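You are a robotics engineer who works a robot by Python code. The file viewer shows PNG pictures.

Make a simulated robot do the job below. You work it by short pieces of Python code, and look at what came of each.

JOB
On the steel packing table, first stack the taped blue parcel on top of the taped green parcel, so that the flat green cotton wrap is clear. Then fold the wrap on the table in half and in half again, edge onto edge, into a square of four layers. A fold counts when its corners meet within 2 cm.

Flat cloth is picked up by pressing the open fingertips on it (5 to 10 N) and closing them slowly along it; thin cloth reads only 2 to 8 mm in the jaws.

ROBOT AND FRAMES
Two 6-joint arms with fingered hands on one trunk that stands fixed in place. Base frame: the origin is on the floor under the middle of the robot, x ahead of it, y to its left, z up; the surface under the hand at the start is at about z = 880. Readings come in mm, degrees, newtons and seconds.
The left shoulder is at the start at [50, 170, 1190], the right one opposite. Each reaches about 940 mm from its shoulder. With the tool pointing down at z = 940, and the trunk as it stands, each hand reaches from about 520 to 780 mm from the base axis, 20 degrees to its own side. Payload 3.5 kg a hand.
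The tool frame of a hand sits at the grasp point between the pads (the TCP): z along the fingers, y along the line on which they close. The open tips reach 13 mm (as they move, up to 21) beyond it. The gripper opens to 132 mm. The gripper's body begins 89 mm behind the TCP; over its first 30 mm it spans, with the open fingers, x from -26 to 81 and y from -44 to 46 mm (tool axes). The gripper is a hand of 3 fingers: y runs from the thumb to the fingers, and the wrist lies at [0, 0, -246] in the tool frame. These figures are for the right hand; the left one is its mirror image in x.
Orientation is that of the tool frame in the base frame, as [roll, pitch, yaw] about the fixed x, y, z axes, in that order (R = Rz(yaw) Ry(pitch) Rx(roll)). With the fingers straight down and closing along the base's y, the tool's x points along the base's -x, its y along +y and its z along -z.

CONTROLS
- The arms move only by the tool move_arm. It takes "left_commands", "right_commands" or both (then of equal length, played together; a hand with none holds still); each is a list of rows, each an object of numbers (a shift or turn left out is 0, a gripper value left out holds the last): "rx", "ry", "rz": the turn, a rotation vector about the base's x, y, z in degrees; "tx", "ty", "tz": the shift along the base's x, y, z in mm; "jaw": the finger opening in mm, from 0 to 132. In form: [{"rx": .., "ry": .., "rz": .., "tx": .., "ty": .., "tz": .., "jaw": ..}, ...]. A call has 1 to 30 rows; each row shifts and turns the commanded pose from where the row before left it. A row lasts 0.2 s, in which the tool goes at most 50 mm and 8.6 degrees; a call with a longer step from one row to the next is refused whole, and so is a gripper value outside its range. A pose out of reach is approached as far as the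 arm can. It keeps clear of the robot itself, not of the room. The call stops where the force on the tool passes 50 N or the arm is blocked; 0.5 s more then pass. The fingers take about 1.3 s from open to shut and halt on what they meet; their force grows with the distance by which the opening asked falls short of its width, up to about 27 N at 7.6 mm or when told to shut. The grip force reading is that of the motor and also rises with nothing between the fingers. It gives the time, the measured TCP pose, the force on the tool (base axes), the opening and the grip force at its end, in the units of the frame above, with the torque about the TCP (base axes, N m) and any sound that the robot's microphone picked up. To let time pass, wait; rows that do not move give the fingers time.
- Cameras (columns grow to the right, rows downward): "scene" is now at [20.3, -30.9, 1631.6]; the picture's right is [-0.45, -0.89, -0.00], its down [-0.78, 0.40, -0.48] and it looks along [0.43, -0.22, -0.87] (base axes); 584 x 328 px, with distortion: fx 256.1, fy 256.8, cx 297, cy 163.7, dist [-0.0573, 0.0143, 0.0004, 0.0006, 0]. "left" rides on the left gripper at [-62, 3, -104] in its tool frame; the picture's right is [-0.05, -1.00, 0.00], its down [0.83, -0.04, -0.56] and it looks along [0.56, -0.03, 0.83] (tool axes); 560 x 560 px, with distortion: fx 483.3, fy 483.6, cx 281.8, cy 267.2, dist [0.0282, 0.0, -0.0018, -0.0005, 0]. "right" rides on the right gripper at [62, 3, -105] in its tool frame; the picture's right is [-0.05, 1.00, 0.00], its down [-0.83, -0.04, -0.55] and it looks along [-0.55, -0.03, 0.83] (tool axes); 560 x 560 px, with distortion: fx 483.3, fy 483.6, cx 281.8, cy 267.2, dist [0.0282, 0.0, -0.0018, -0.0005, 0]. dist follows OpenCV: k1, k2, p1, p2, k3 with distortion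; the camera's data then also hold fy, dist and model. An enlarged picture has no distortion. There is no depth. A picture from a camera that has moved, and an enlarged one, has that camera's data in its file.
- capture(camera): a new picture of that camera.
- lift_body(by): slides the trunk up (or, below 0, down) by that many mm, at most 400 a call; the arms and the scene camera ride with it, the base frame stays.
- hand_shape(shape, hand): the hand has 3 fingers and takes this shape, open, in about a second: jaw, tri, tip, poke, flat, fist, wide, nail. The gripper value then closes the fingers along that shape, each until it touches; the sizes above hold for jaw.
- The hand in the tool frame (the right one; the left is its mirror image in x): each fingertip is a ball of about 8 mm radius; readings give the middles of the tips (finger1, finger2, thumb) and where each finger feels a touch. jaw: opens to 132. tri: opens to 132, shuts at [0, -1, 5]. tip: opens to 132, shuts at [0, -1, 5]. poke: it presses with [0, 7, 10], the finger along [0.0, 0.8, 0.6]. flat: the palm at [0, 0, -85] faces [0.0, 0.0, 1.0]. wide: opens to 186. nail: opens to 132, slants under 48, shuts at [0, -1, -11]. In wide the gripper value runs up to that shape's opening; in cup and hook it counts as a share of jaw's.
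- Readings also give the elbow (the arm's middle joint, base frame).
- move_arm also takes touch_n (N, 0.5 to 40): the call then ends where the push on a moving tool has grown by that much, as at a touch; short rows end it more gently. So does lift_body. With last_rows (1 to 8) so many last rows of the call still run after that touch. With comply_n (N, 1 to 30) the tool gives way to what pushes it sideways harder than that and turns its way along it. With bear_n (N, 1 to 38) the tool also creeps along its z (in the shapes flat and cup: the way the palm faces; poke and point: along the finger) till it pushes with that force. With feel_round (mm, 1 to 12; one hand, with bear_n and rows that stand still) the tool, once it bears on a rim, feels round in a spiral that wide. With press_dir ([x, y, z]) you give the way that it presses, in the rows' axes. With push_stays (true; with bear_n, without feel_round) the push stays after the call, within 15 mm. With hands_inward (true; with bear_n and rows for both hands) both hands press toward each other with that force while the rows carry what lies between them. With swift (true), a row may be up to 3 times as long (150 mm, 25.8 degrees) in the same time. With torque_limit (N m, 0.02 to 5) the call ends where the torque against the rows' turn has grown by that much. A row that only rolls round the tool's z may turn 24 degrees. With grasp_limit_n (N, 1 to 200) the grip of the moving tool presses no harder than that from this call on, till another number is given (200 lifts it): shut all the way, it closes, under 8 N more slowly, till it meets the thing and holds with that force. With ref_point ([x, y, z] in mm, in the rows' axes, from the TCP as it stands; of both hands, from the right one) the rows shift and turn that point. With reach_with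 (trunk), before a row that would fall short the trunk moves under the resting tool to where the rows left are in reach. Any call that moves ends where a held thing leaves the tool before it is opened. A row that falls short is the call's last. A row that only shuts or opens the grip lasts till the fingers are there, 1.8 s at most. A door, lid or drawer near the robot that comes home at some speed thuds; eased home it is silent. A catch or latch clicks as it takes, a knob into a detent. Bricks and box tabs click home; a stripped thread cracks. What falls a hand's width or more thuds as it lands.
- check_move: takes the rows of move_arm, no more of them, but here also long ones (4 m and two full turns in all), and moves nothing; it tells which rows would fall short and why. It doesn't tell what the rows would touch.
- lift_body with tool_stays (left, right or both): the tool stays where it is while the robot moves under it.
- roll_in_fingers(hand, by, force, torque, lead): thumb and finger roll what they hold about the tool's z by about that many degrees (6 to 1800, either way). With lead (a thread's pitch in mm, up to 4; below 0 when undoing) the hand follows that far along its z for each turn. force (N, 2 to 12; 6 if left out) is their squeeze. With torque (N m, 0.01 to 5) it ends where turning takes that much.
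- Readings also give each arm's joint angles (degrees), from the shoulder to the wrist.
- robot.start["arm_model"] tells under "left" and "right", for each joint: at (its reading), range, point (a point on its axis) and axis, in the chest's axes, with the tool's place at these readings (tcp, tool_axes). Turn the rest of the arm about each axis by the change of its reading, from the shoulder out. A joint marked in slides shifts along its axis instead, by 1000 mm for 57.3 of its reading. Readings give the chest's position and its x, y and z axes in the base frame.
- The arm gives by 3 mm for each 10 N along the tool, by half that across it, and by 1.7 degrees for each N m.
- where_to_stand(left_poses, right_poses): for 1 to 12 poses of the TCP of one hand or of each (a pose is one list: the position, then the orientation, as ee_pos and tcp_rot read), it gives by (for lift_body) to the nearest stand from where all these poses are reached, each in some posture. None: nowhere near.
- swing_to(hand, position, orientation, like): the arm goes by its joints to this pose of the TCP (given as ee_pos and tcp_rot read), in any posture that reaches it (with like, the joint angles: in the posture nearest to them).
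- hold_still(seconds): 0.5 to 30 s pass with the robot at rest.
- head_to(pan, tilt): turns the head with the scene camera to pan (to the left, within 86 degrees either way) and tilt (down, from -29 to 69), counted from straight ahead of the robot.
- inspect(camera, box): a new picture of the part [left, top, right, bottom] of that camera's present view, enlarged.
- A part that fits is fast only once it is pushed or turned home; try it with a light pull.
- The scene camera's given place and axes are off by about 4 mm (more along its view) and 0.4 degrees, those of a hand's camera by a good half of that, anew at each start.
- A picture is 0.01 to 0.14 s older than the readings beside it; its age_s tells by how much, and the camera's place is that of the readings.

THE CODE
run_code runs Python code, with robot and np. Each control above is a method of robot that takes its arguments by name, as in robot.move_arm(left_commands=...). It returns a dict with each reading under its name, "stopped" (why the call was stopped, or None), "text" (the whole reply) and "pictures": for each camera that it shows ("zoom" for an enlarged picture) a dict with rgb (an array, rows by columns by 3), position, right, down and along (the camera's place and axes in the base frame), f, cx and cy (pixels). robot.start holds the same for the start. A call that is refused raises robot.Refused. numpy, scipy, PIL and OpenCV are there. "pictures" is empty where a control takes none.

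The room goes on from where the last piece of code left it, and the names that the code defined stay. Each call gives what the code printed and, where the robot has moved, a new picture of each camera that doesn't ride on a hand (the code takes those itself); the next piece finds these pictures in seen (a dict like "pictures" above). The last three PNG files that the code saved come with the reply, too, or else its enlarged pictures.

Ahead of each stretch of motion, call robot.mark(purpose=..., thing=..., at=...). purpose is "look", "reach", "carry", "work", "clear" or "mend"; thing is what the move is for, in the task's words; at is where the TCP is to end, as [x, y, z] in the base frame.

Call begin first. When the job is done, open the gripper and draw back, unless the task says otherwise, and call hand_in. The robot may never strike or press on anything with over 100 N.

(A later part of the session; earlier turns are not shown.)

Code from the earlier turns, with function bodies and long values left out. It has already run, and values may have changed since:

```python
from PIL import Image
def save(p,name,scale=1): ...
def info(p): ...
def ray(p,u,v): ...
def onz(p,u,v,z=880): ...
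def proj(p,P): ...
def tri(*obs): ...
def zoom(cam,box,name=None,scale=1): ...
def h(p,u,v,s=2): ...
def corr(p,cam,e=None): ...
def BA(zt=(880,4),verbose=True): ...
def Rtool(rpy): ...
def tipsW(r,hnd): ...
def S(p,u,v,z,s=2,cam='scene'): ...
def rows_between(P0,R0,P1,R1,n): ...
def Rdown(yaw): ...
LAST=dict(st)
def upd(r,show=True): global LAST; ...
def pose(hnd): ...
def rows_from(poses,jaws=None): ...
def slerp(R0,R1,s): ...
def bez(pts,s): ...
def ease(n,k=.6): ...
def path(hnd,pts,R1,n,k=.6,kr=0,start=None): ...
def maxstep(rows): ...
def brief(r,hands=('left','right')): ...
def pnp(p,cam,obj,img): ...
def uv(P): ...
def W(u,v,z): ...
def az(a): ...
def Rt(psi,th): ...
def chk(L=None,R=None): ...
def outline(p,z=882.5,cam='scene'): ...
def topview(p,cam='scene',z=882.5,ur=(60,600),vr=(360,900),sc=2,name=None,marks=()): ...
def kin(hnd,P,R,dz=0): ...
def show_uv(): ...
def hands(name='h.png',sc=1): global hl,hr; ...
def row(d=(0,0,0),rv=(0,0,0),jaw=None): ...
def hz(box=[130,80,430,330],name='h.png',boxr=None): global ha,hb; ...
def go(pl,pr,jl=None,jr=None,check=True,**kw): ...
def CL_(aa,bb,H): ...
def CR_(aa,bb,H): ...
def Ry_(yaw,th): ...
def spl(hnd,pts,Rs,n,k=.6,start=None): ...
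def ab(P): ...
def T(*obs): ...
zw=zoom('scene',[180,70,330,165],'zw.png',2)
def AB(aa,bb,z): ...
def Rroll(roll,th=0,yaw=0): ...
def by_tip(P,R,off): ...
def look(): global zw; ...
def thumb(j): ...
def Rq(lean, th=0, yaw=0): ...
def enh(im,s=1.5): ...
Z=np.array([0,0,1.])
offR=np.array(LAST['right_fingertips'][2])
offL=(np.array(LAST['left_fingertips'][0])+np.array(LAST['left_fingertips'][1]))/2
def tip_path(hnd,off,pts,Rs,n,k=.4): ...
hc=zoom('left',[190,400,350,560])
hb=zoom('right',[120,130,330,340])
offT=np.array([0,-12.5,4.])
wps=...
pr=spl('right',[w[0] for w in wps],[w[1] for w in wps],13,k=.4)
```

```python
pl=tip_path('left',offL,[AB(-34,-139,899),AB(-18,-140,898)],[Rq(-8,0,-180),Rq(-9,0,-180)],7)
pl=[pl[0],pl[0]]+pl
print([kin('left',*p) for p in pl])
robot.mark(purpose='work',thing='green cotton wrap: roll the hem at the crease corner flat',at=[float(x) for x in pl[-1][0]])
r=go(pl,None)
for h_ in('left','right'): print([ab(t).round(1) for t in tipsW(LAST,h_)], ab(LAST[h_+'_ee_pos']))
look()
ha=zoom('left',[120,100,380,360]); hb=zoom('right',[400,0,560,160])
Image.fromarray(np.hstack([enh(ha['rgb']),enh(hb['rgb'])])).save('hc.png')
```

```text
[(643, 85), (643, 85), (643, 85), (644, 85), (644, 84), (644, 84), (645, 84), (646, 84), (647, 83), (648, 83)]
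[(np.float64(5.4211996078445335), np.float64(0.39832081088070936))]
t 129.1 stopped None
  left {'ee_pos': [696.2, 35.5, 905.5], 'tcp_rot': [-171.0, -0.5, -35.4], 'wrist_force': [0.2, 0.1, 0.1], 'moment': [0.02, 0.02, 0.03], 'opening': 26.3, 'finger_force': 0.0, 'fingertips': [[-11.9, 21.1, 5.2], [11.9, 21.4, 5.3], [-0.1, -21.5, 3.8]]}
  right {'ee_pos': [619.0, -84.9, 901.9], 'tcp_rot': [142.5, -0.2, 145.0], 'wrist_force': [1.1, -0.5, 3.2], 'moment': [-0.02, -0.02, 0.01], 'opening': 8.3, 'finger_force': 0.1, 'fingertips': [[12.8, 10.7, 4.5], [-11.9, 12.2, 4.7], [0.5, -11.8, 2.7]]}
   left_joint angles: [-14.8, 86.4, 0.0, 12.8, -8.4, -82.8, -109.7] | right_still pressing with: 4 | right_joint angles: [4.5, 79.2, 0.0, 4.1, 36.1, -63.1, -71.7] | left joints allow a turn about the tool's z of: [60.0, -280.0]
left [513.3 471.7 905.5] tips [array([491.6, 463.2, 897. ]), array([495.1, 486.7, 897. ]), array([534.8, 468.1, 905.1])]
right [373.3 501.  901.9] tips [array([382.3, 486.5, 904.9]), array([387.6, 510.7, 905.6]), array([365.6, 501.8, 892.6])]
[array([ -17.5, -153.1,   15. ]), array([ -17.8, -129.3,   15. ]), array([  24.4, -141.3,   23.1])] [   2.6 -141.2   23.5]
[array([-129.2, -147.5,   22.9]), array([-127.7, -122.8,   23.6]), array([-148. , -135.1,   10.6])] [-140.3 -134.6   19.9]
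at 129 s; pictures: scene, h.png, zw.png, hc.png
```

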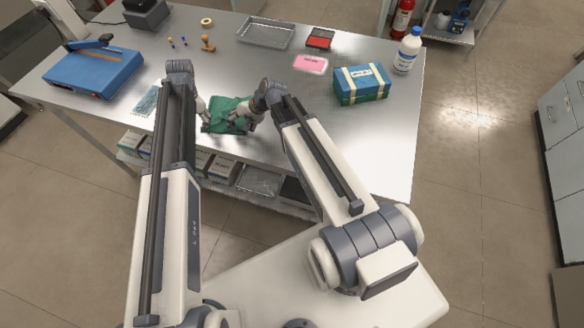

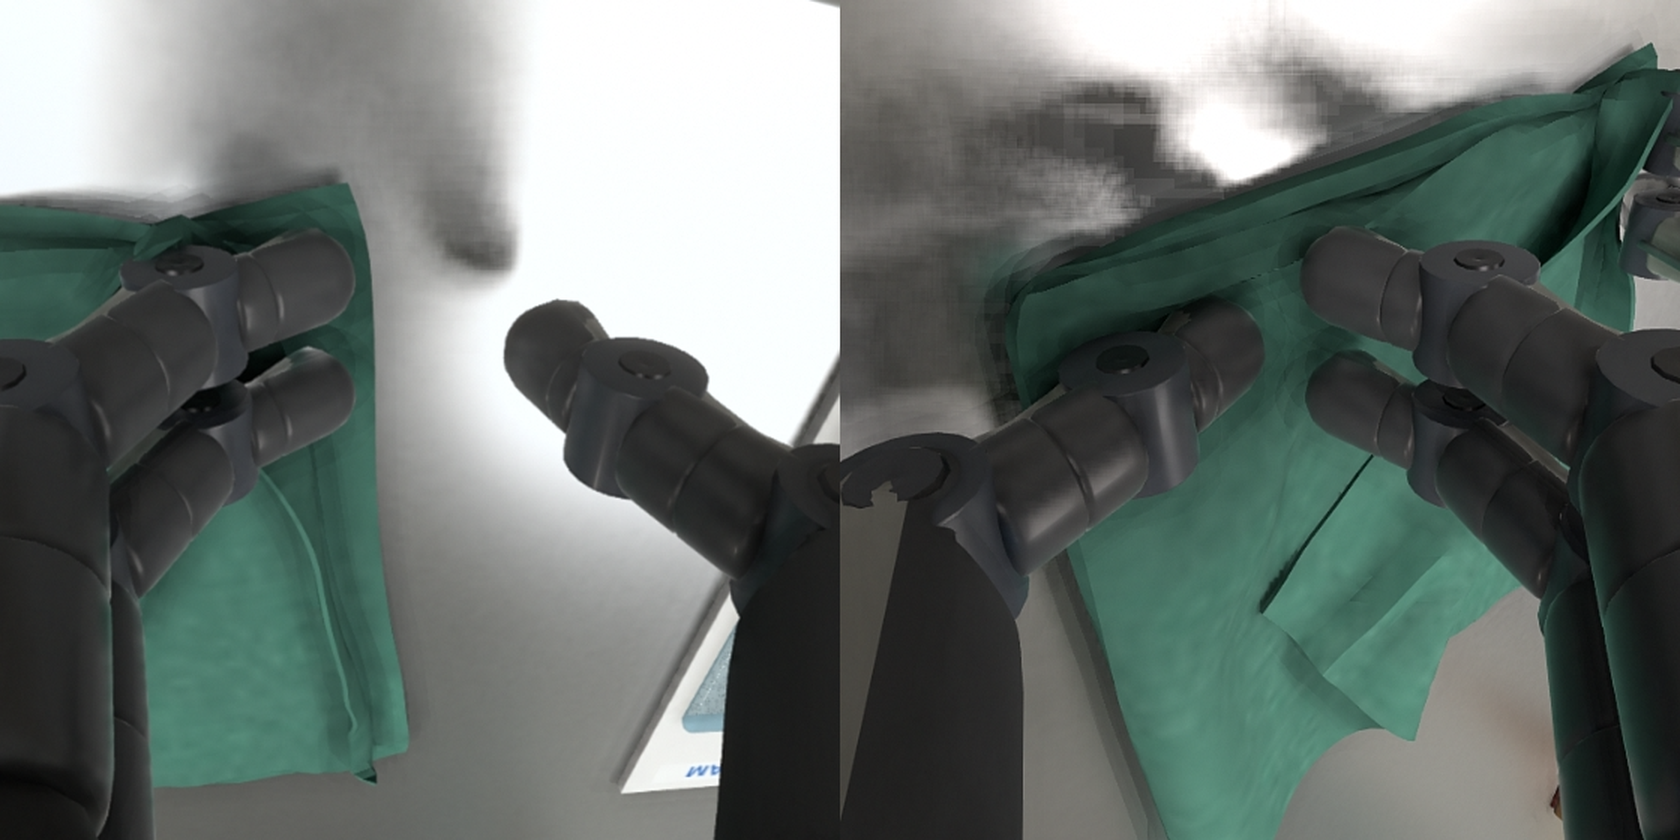

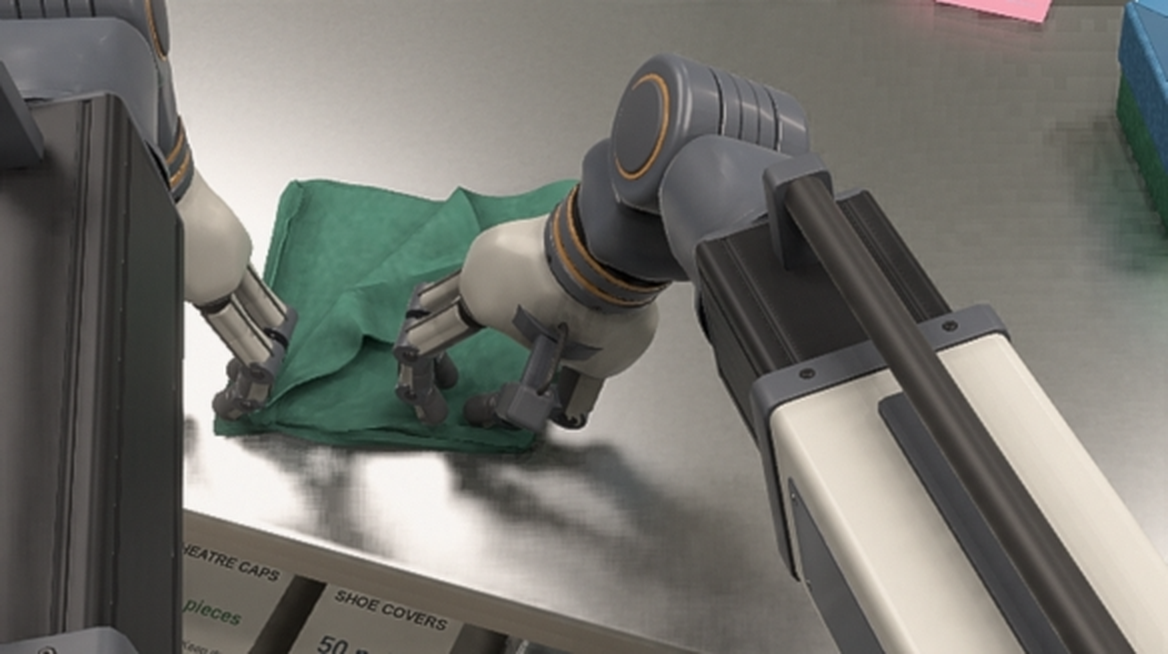

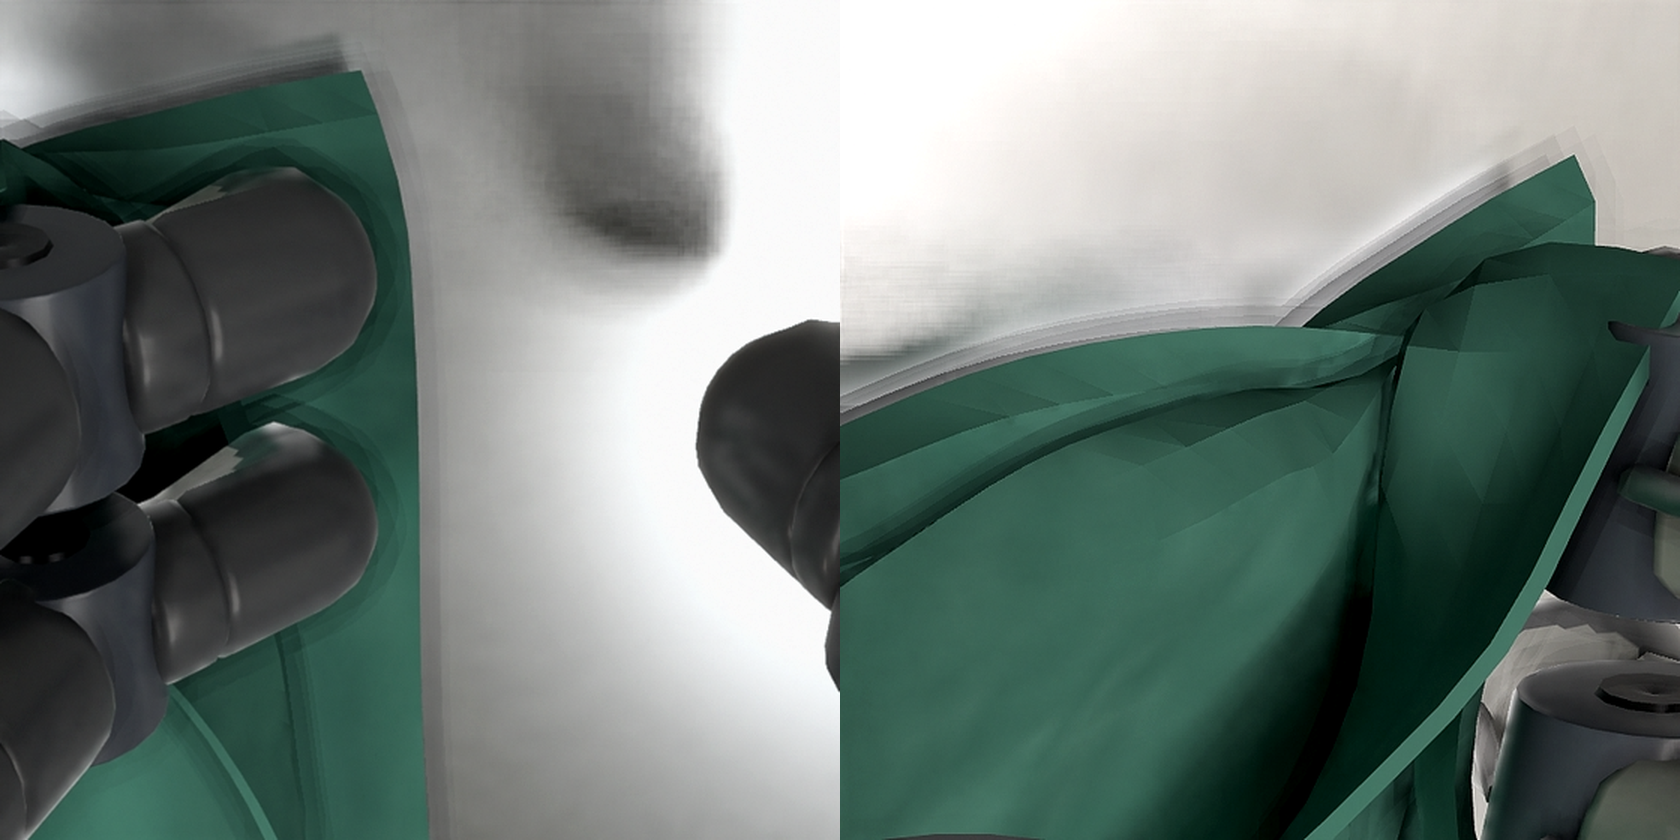

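```python
pl=tip_path('left',offL,[AB(2,-141,897),AB(22,-141,901)],[Rq(-9,0,-180),Rq(-9,0,-180)],7)
print([kin('left',*p) for p in pl], uv(pl[-1][0]))
robot.mark(purpose='work',thing='green cotton wrap: let the hem fall flat',at=[float(x) for x in pl[-1][0]])
r=go(pl,None)
for h_ in('left','right'): print([ab(t).round(1) for t in tipsW(LAST,h_)], ab(LAST[h_+'_ee_pos']))
look()
z2=zoom('scene',[200,90,270,135],'z2.png',2)
```

```text
[(645, 83), (647, 83), (650, 83), (653, 83), (655, 83), (658, 83), (660, 83), (662, 83)] [552.4 465.6 909.5]
[(np.float64(6.801697816768678), np.float64(0.16620433145588226))]
t 131.0 stopped None
  left {'ee_pos': [720.1, 67.1, 910.2], 'tcp_rot': [-170.9, 0.1, -35.4], 'wrist_force': [-0.2, 1.1, -0.6], 'moment': [0.0, -0.01, -0.01], 'opening': 26.3, 'finger_force': 0.1, 'fingertips': [[-11.9, 21.1, 5.2], [11.9, 21.4, 5.3], [-0.1, -21.5, 3.8]]}
  right {'ee_pos': [618.4, -84.6, 903.2], 'tcp_rot': [142.5, -0.1, 145.0], 'wrist_force': [0.7, 0.2, 4.5], 'moment': [0.01, -0.04, -0.02], 'opening': 7.7, 'finger_force': 0.1, 'fingertips': [[12.8, 10.7, 4.5], [-11.9, 12.2, 4.7], [0.0, -13.4, 3.3]]}
   left_joint angles: [-11.7, 87.0, 0.0, 13.8, -8.3, -83.4, -113.0] | right_still pressing with: 4 | right_joint angles: [4.5, 79.3, 0.0, 4.1, 36.1, -63.2, -71.6] | left joints allow a turn about the tool's z of: [60.0, -280.0]
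left [552.6 466.6 910.2] tips [array([530.9, 458. , 901.7]), array([534.4, 481.5, 901.6]), array([574.1, 463. , 909.8])]
right [373.1 500.4 903.2] tips [array([382.1, 485.9, 906.2]), array([387.4, 510. , 906.9]), array([364.6, 501.8, 892.4])]
[array([  22.2, -151.9,   19.7]), array([  21.9, -128.1,   19.6]), array([  64. , -140.1,   27.8])] [  42.2 -140.    28.2]
[array([-129.3, -148.1,   24.2]), array([-127.8, -123.4,   24.9]), array([-149. , -135.2,   10.4])] [-140.4 -135.3   21.2]
at 131 s; pictures: scene, h.png, zw.png, z2.png
```

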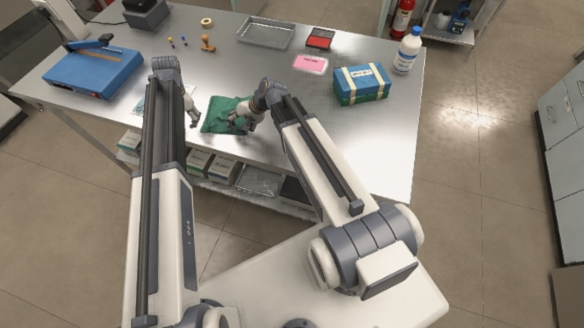

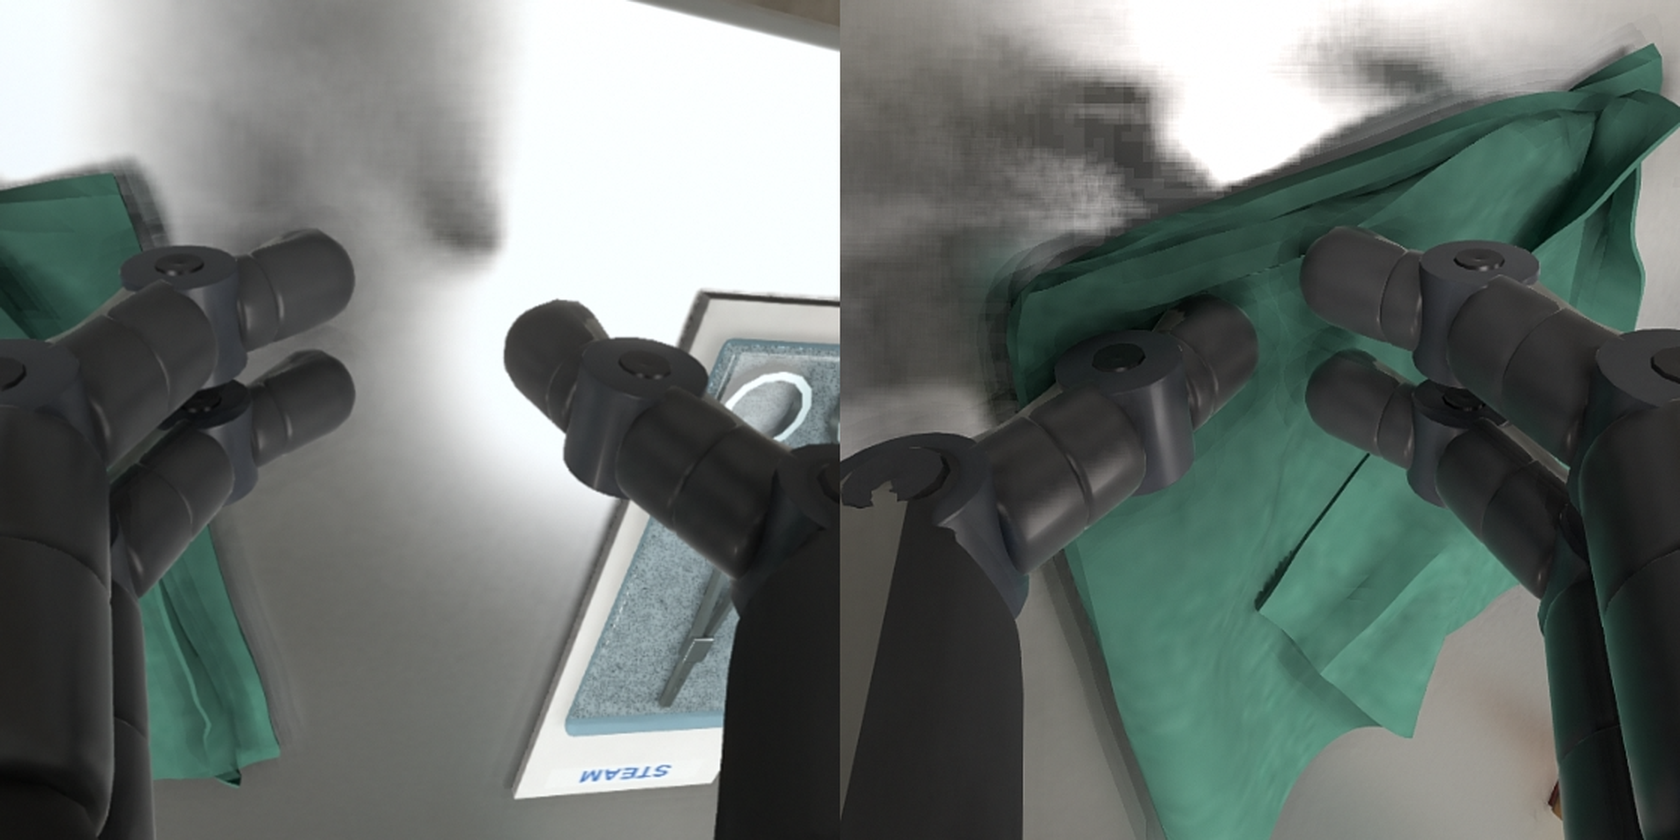

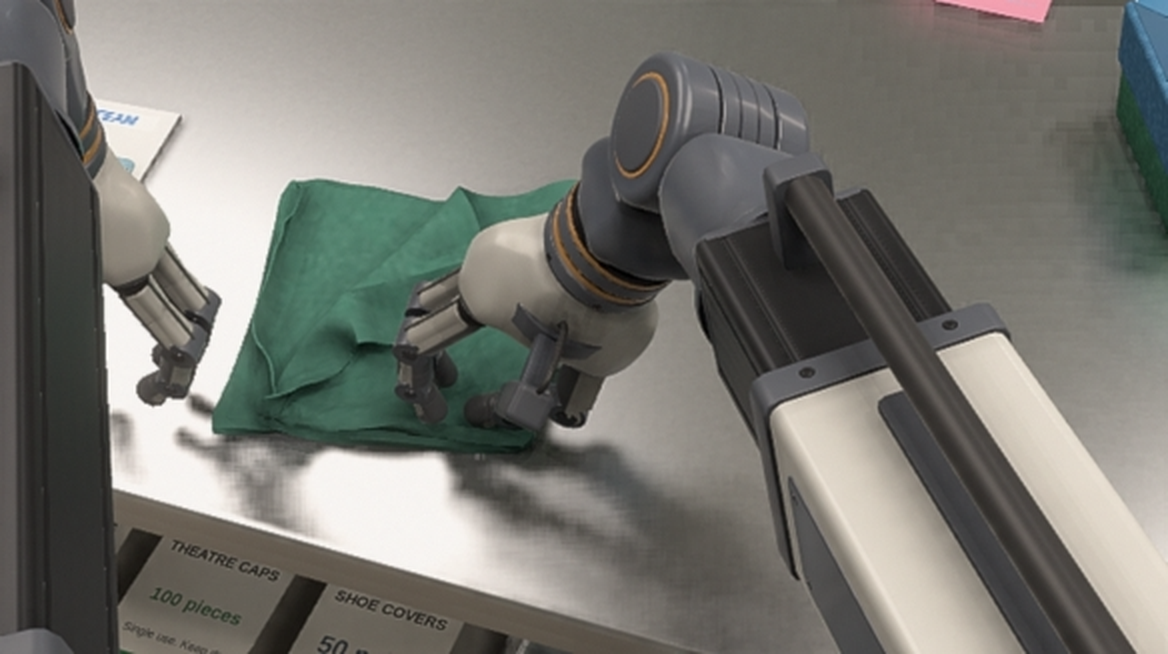

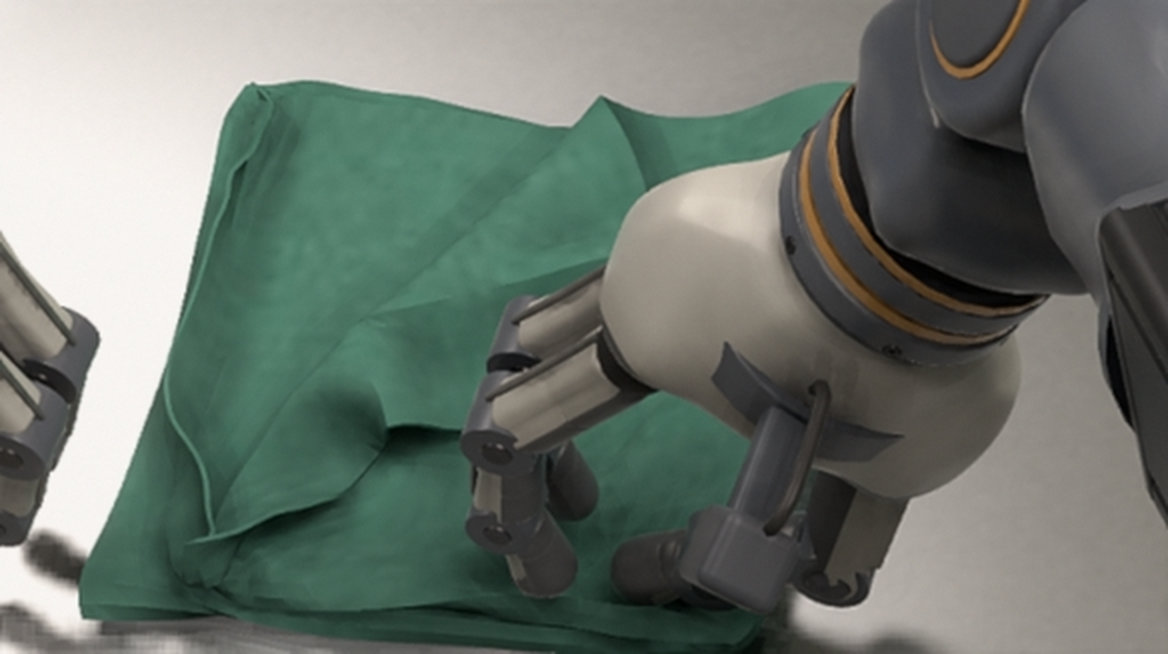

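```python
hb=zoom('right',[440,10,560,230]); save(hb,'hb.png',1.5)
hc=zoom('left',[70,370,230,530]); save(hc,'hc.png',1.5)
print(hb['rgb'].shape)
print(T(('right',hr,1679-840,108,1.5),('scene',z2,190,542,2)))
print(T(('right',hr,1643-840,272,1.5),('scene',z2,166,385,2)))
print(T(('right',hr,1258-840,608,1.5),('scene',z2,655,345,2)))
for (x,y,z) in [(213,430,884),(290,181,884),(262,290,884),(535,450,884)]:
    print('S',(x,y),ab(S(zw,x,y,z)).round(1))
for (x,y,z) in [(200,580,892),(385,430,895),(368,320,892),(602,97,888)]:
    print('S2',(x,y),ab(S(z2,x,y,z)).round(1))
for (x,y,z) in [(1258,608,890),(1322,676,892),(1411,738,890),(1368,455,892),(1655,44,886)]:
    print('R',(x,y),ab(S(hr,x-840,y,z,1.5,'right')).round(1))
for (x,y,z) in [(113,175,886),(279,756,884),(238,786,890),(213,535,884)]:
    print('L',(x,y),ab(S(hl,x,y,z,1.5,'left')).round(1))
```

```text
(560, 560, 3)
(array([ -43.4, -157.5,   28.7]), [0.9, 0.9])
(array([ -17.2, -107.9,   19.8]), [4.0, 4.0])
(array([-134.8,  -59.1,    4.3]), [4.5, 4.5])
S (213, 430) [  -7.8 -162.     2. ]
S (290, 181) [ 6.3 15.8  2. ]
S (262, 290) [ -3.3 -65.6   2. ]
S (535, 450) [-180.6 -151.1    2. ]
S2 (200, 580) [ -38.9 -154.5   10. ]
S2 (385, 430) [ -72.7 -104.2   13. ]
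S2 (368, 320) [-56.2 -67.2  10. ]
S2 (602, 97) [-94.8  21.    6. ]
R (1258, 608) [-141.6  -63.1    8. ]
R (1322, 676) [-124.   -24.9   10. ]
R (1411, 738) [-80.7  50.2   8. ]
R (1368, 455) [-109.8  -92.5   10. ]
R (1655, 44) [ -11.7 -164.2    4. ]
L (113, 175) [  -6.7 -164.4    4. ]
L (279, 756) [ 9.6 12.4  2. ]
L (238, 786) [-2.4 15.2  8. ]
L (213, 535) [ -0.1 -80.8   2. ]
at 131 s; pictures: hb.png, hc.png
```

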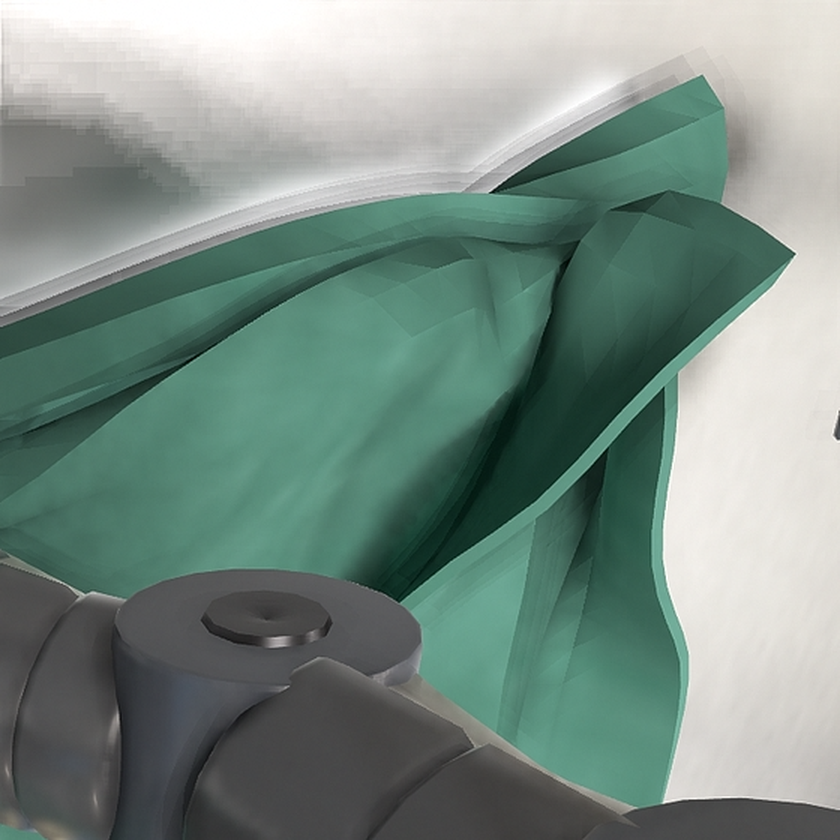

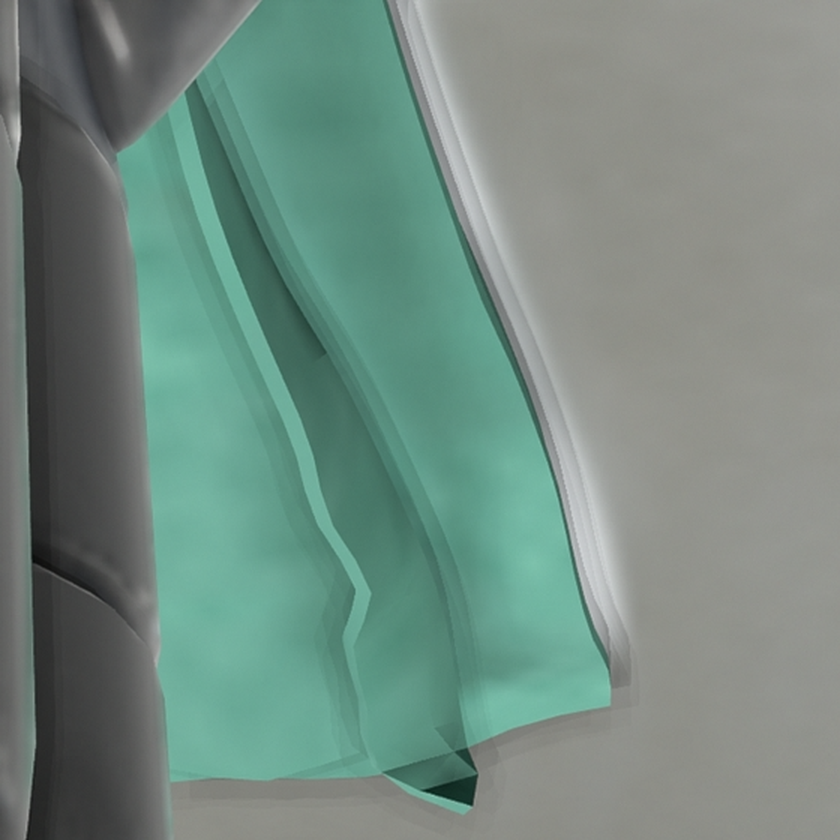

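```python
k1=T(('right',hr,1480-840,259,1.5),('scene',z2,489,530,2)); k2=T(('right',hr,1660-840,362,1.5),('scene',z2,497,452,2))
print(k1,k2)
P0,R0=pose('right')
for k in (k1,k2): print('tool',(R0.T@(AB(k[0][0],k[0][1],k[0][2]+882)-P0)).round(1))
k1=T(('left',hl,180,263,1.5),('scene',zw,176,385,2)); k2=T(('left',hl,2,372,1.5),('scene',zw,172,352,2))
print(k1,k2)
P0,R0=pose('left')
for k in (k1,k2): print('tool',(R0.T@(AB(k[0][0],k[0][1],k[0][2]+882)-P0)).round(1))
```

```text
(array([-121. , -152.3,   41.9]), [0.2, 0.2]) (array([-130.9, -152.6,   73.6]), [0.3, 0.3])
tool [17.  28.  -4.5]
tool [ 17.4  39.5 -35.7]
(array([   5.1, -157.4,   29.2]), [2.2, 2.2]) (array([  -7.3, -160.8,   62.9]), [1.7, 1.7])
tool [-17.4  36.4  -6.8]
tool [-20.8  43.4 -42.1]
at 131 s; pictures: none, as the robot has not moved
```

```python
offL=np.array([0,26.3,5.3]); RL=Rq(-8,0,-180)
P0,R0=pose('left')
wps=[by_tip(p_,RL,offL) for p_ in [AB(0,-140,927),AB(-35,-139,935),AB(-60,-138,922),AB(-60,-138,903)]]
p1=spl('left',[w[0] for w in wps],[w[1] for w in wps],9,k=.3)
wps=[by_tip(p_,RL,offL) for p_ in [AB(-44,-139,899.5),AB(-25,-141,897.5),AB(-6,-142,896.5)]]
p2=spl('left',[w[0] for w in wps],[w[1] for w in wps],9,k=.3,start=p1[-1])
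pl=p1+p2[1:]
print([ab(P+R@offL).round() for P,R in pl])
robot.mark(purpose='work',thing='green cotton wrap: tip the standing hem flat at the crease corner',at=[float(x) for x in pl[-1][0]])
r=go(pl,None,[31,36]+[None]*16)
for h_ in('left','right'): print([ab(t).round(1) for t in tipsW(LAST,h_)], ab(LAST[h_+'_ee_pos']))
look()
z2=zoom('scene',[200,90,270,135],'z2.png',2)
```

```text
[array([  17., -140.,   19.]), array([  13., -140.,   29.]), array([   5., -140.,   40.]), array([  -7., -140.,   49.]), array([ -26., -139.,   53.]), array([ -44., -139.,   51.]), array([ -56., -138.,   44.]), array([ -62., -138.,   36.]), array([ -62., -138.,   28.]), array([ -60., -138.,   21.]), array([ -56., -138.,   20.]), array([ -51., -138.,   19.]), array([ -45., -139.,   18.]), array([ -38., -140.,   17.]), array([ -31., -140.,   16.]), array([ -24., -141.,   15.]), array([ -17., -142.,   15.]), array([ -11., -142.,   15.]), array([  -6., -142.,   14.])]
[(np.float64(18.67044358740143), np.float64(0.4816958274646467))]
t 135.1 stopped None
  left {'ee_pos': [705.4, 51.5, 902.7], 'tcp_rot': [-171.8, 0.0, -35.0], 'wrist_force': [0.2, 0.8, 0.5], 'moment': [-0.01, 0.0, 0.01], 'opening': 36.3, 'finger_force': 0.0, 'fingertips': [[-12.1, 26.2, 4.4], [12.3, 25.9, 5.3], [-0.4, -27.0, 4.3]]}
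  right {'ee_pos': [618.5, -84.4, 903.5], 'tcp_rot': [142.5, -0.2, 145.0], 'wrist_force': [-0.1, 0.0, 4.6], 'moment': [-0.03, -0.01, 0.0], 'opening': 7.7, 'finger_force': 0.1, 'fingertips': [[12.8, 10.7, 4.5], [-11.9, 12.2, 4.7], [0.0, -13.4, 3.3]]}
   left_joint angles: [-13.1, 86.3, 0.0, 13.3, -7.6, -83.3, -111.2] | right_still pressing with: 4 | right_joint angles: [4.5, 79.3, 0.0, 4.1, 36.1, -63.2, -71.5] | left joints allow a turn about the tool's z of: [60.0, -280.0]
left [531.2 467.  902.7] tips [array([504.2, 459.3, 894.6]), array([508.6, 483.3, 893.8]), array([558.1, 462.1, 902.3])]
right [373.3 500.3 903.5] tips [array([382.3, 485.8, 906.5]), array([387.6, 510. , 907.2]), array([364.8, 501.7, 892.7])]
[array([  -4.4, -154.9,   12.6]), array([  -3.9, -130.5,   11.8]), array([  48.3, -143.5,   20.3])] [  20.9 -143.    20.7]
[array([-129. , -148.2,   24.5]), array([-127.6, -123.5,   25.2]), array([-148.8, -135.3,   10.7])] [-140.2 -135.3   21.5]
at 135 s; pictures: scene, h.png, zw.png, z2.png
```

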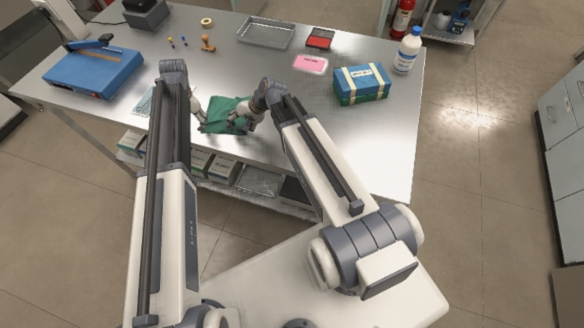

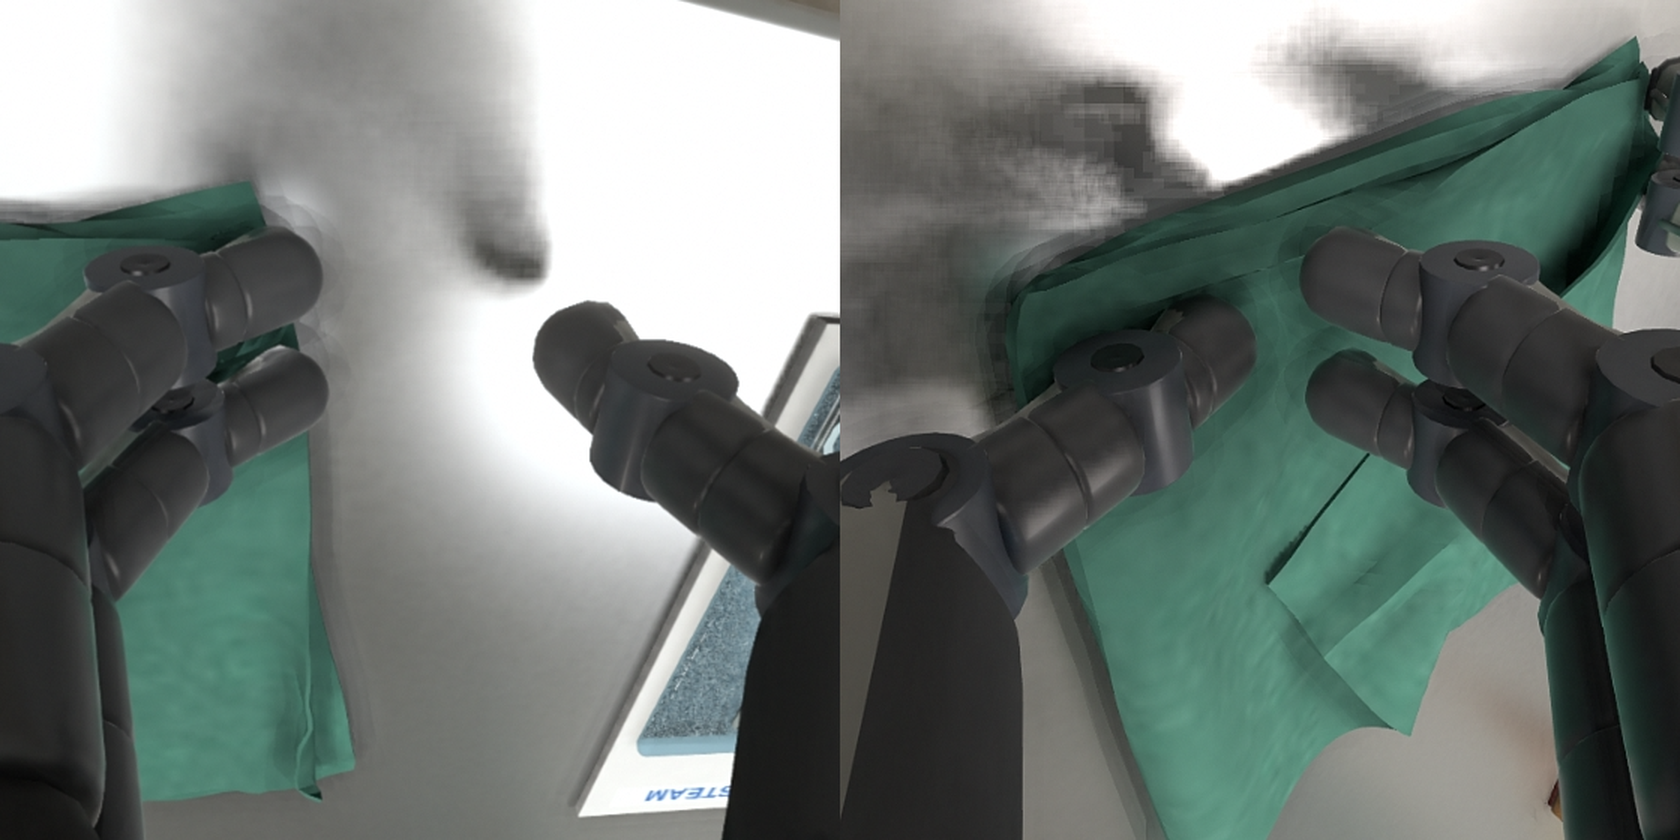

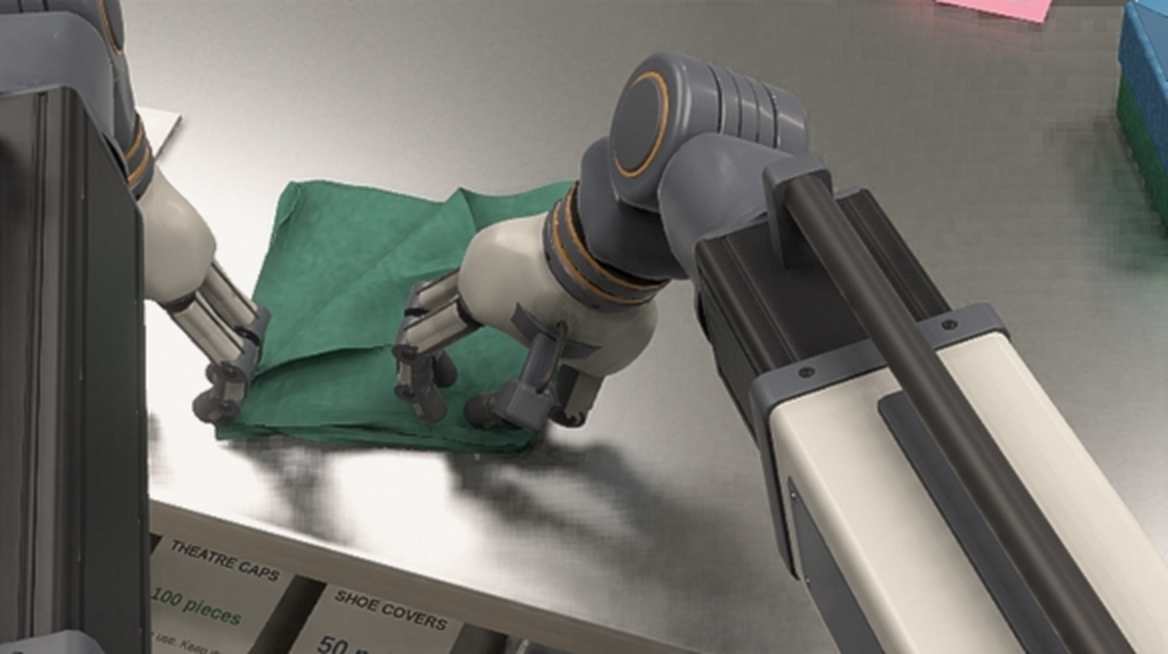

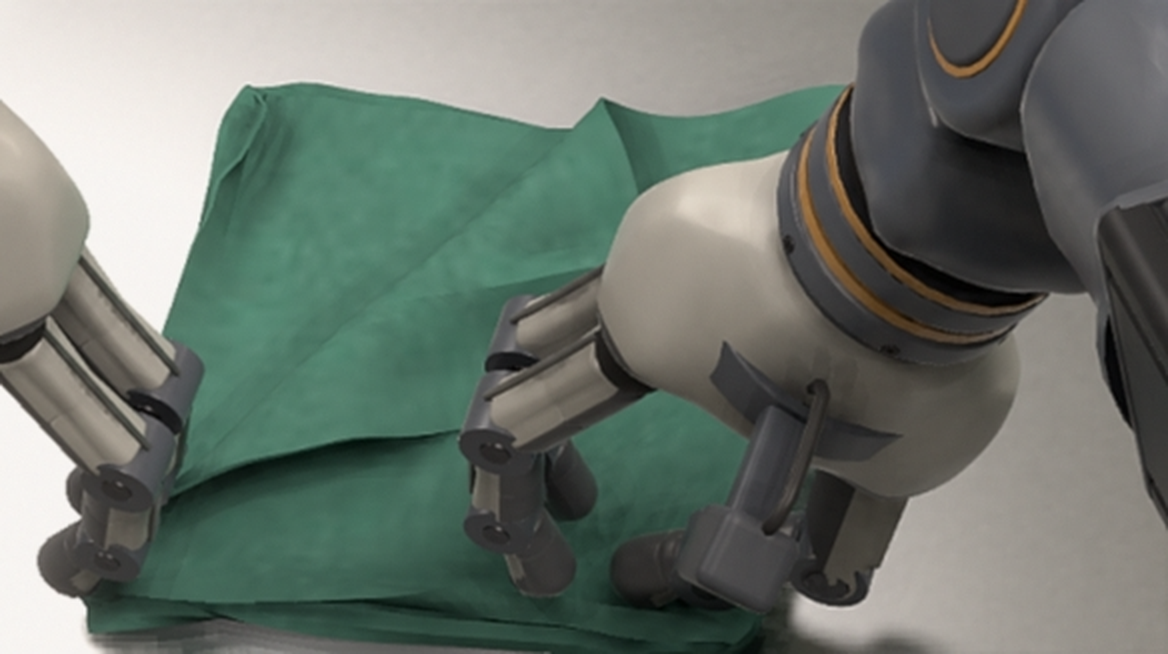

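```python
hc=zoom('left',[130,380,290,540]); z3=zoom('scene',[208,93,232,110])
Image.fromarray(enh(hc['rgb'])).save('hc.png'); save(z3,'z3.png',2)
for (x,y,z) in [(310,450,886),(310,560,886),(304,670,892),(314,733,892),(303,785,889),(322,799,890),(327,700,885),(326,760,885),(355,768,884),(350,735,884),(330,650,884),(250,181,886),(5,238,892),(200,240,892),(150,801,884)]:
    print('L',(x,y),ab(S(hl,x,y,z,1.5,'left')).round(1))
```

```text
L (310, 450) [   0.5 -112.5    4. ]
L (310, 560) [ -0.4 -80.6   4. ]
L (304, 670) [ -2.8 -48.9  10. ]
L (314, 733) [ -1.  -21.8  10. ]
L (303, 785) [-4.8  8.4  7. ]
L (322, 799) [ 0.6 15.4  8. ]
L (327, 700) [  2.7 -25.4   3. ]
L (326, 760) [2.  3.7 3. ]
L (355, 768) [10.7 11.4  2. ]
L (350, 735) [ 9.1 -6.1  2. ]
L (330, 650) [  3.8 -45.2   2. ]
L (250, 181) [  -7.4 -167.7    4. ]
L (5, 238) [ -43.9 -160.2   10. ]
L (200, 240) [ -15.4 -160.1   10. ]
L (150, 801) [-49.3  16.6   2. ]
at 135 s; pictures: hc.png, z3.png
```

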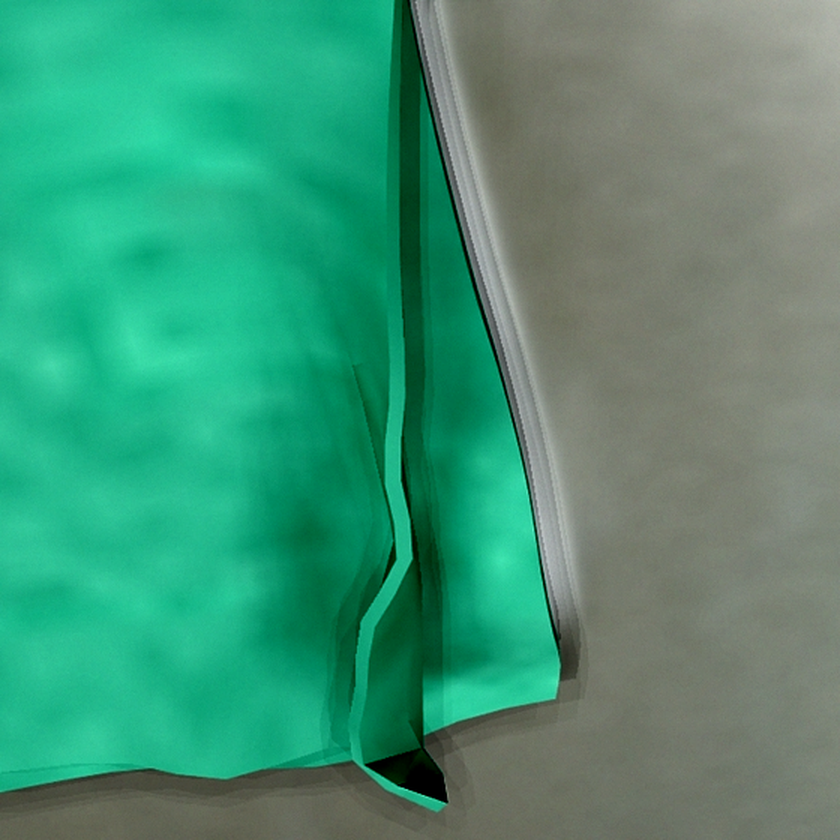

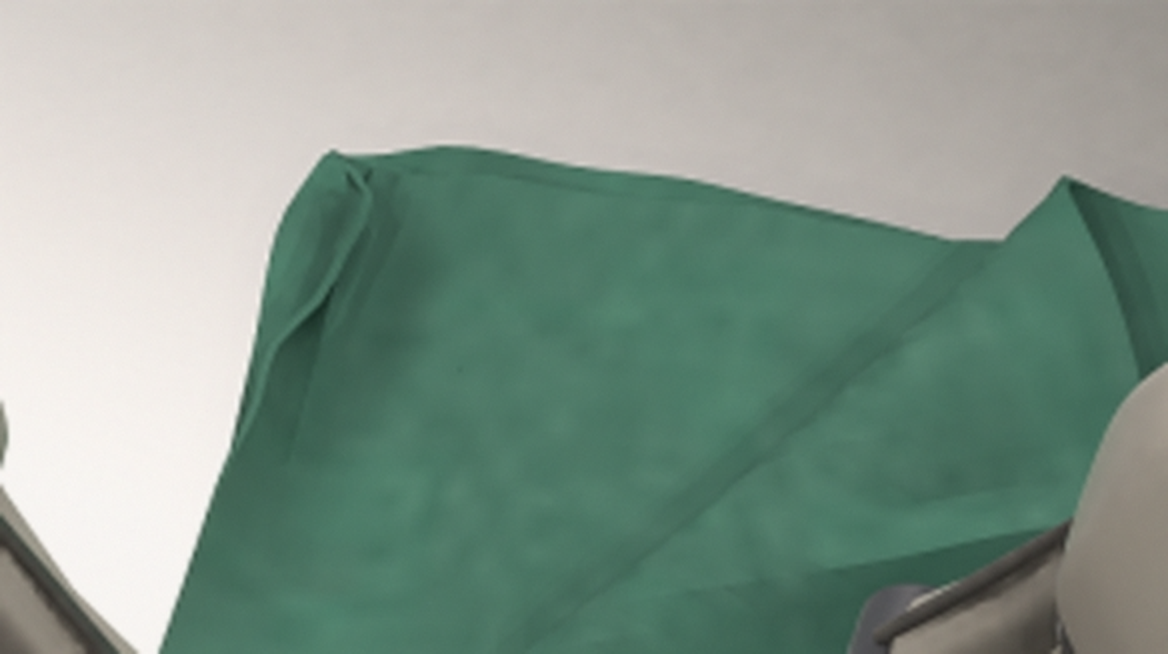

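```python
print(ab(S(hr,1267-840,582,888,1.5,'right')).round(1))
RC=Rq(0,0,-25)
pr=spl('right',[AB(-140,-125,925),AB(-128,-85,935),AB(-113,-48,917)],[Rq(-30,0,-4),Rq(-15,0,-15),RC],10,k=.4)
pl=spl('left',[AB(28,-146,920),AB(42,-153,942),AB(55,-160,955)],[Rq(-6,0,-180),Rq(-1,0,-180),Rq(5,0,-180)],10,k=.4)
print([kin('right',*p) for p in pr]); print([kin('left',*p) for p in pl])
robot.mark(purpose='reach',thing='green cotton wrap: trailing bottom corner',at=[float(x) for x in AB(-113,-48,898)])
r=go(pl,pr,None,[None]*3+[13,19,24]+[None]*4)
for h_ in('left','right'): print([ab(t).round(1) for t in tipsW(LAST,h_)], ab(LAST[h_+'_ee_pos']))
look()
z2=zoom('scene',[200,90,270,135],'z2.png',2)
```

```text
[-136.9  -66.5    6. ]
[(493, 63), (494, 64), (496, 66), (502, 67), (516, 70), (539, 74), (568, 78), (596, 81), (621, 84), (642, 86), (658, 88)]
[(653, 83), (654, 84), (654, 84), (655, 85), (657, 86), (659, 87), (663, 89), (666, 90), (670, 91), (674, 93), (676, 93)]
[(np.float64(9.920303887350531), np.float64(2.006762147864907)), (np.float64(16.731544394083546), np.float64(7.160872469942801))]
t 137.6 stopped None
  left {'ee_pos': [709.6, 88.7, 955.9], 'tcp_rot': [175.0, 0.3, -35.6], 'wrist_force': [-0.3, -0.7, -0.4], 'moment': [-0.02, -0.01, -0.01], 'opening': 36.3, 'finger_force': 0.0, 'fingertips': [[-12.1, 26.2, 4.4], [12.3, 25.9, 5.3], [-0.4, -27.0, 4.3]]}
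  right {'ee_pos': [705.4, -114.2, 919.2], 'tcp_rot': [179.6, 0.2, 119.6], 'wrist_force': [-0.1, 0.6, -0.1], 'moment': [0.01, 0.04, 0.01], 'opening': 24.1, 'finger_force': 0.0, 'fingertips': [[12.2, 20.8, 5.2], [-11.2, 20.4, 5.2], [-0.6, -21.3, 3.9]]}
   left_joint angles: [-5.5, 91.1, 0.0, 14.7, 4.2, -93.8, -119.8] | right_joint angles: [-4.9, 87.9, 0.0, 13.5, 0.0, -87.4, -24.7] | left joints allow a turn about the tool's z of: [50.0, -290.0] | right joints allow a turn about the tool's z of: [190.0, -140.0]
left [560.6 444.  955.9] tips [array([532.6, 436.1, 953.9]), array([536.6, 460.2, 952.8]), array([586.8, 439.4, 949.3])]
right [413.  583.2 919.2] tips [array([436.3, 577.2, 914.1]), array([429.5, 599.6, 914.2]), array([392.3, 577.9, 915.2])]
[array([  27.3, -173.3,   71.9]), array([  27.4, -148.9,   70.8]), array([  80.2, -161.3,   67.3])] [  53.7 -161.    73.9]
[array([-90.2, -49.4,  32.1]), array([-100.5,  -28.3,   32.2]), array([-133.8,  -55.6,   33.2])] [-114.3  -47.2   37.2]
at 138 s; pictures: scene, h.png, zw.png, z2.png
```

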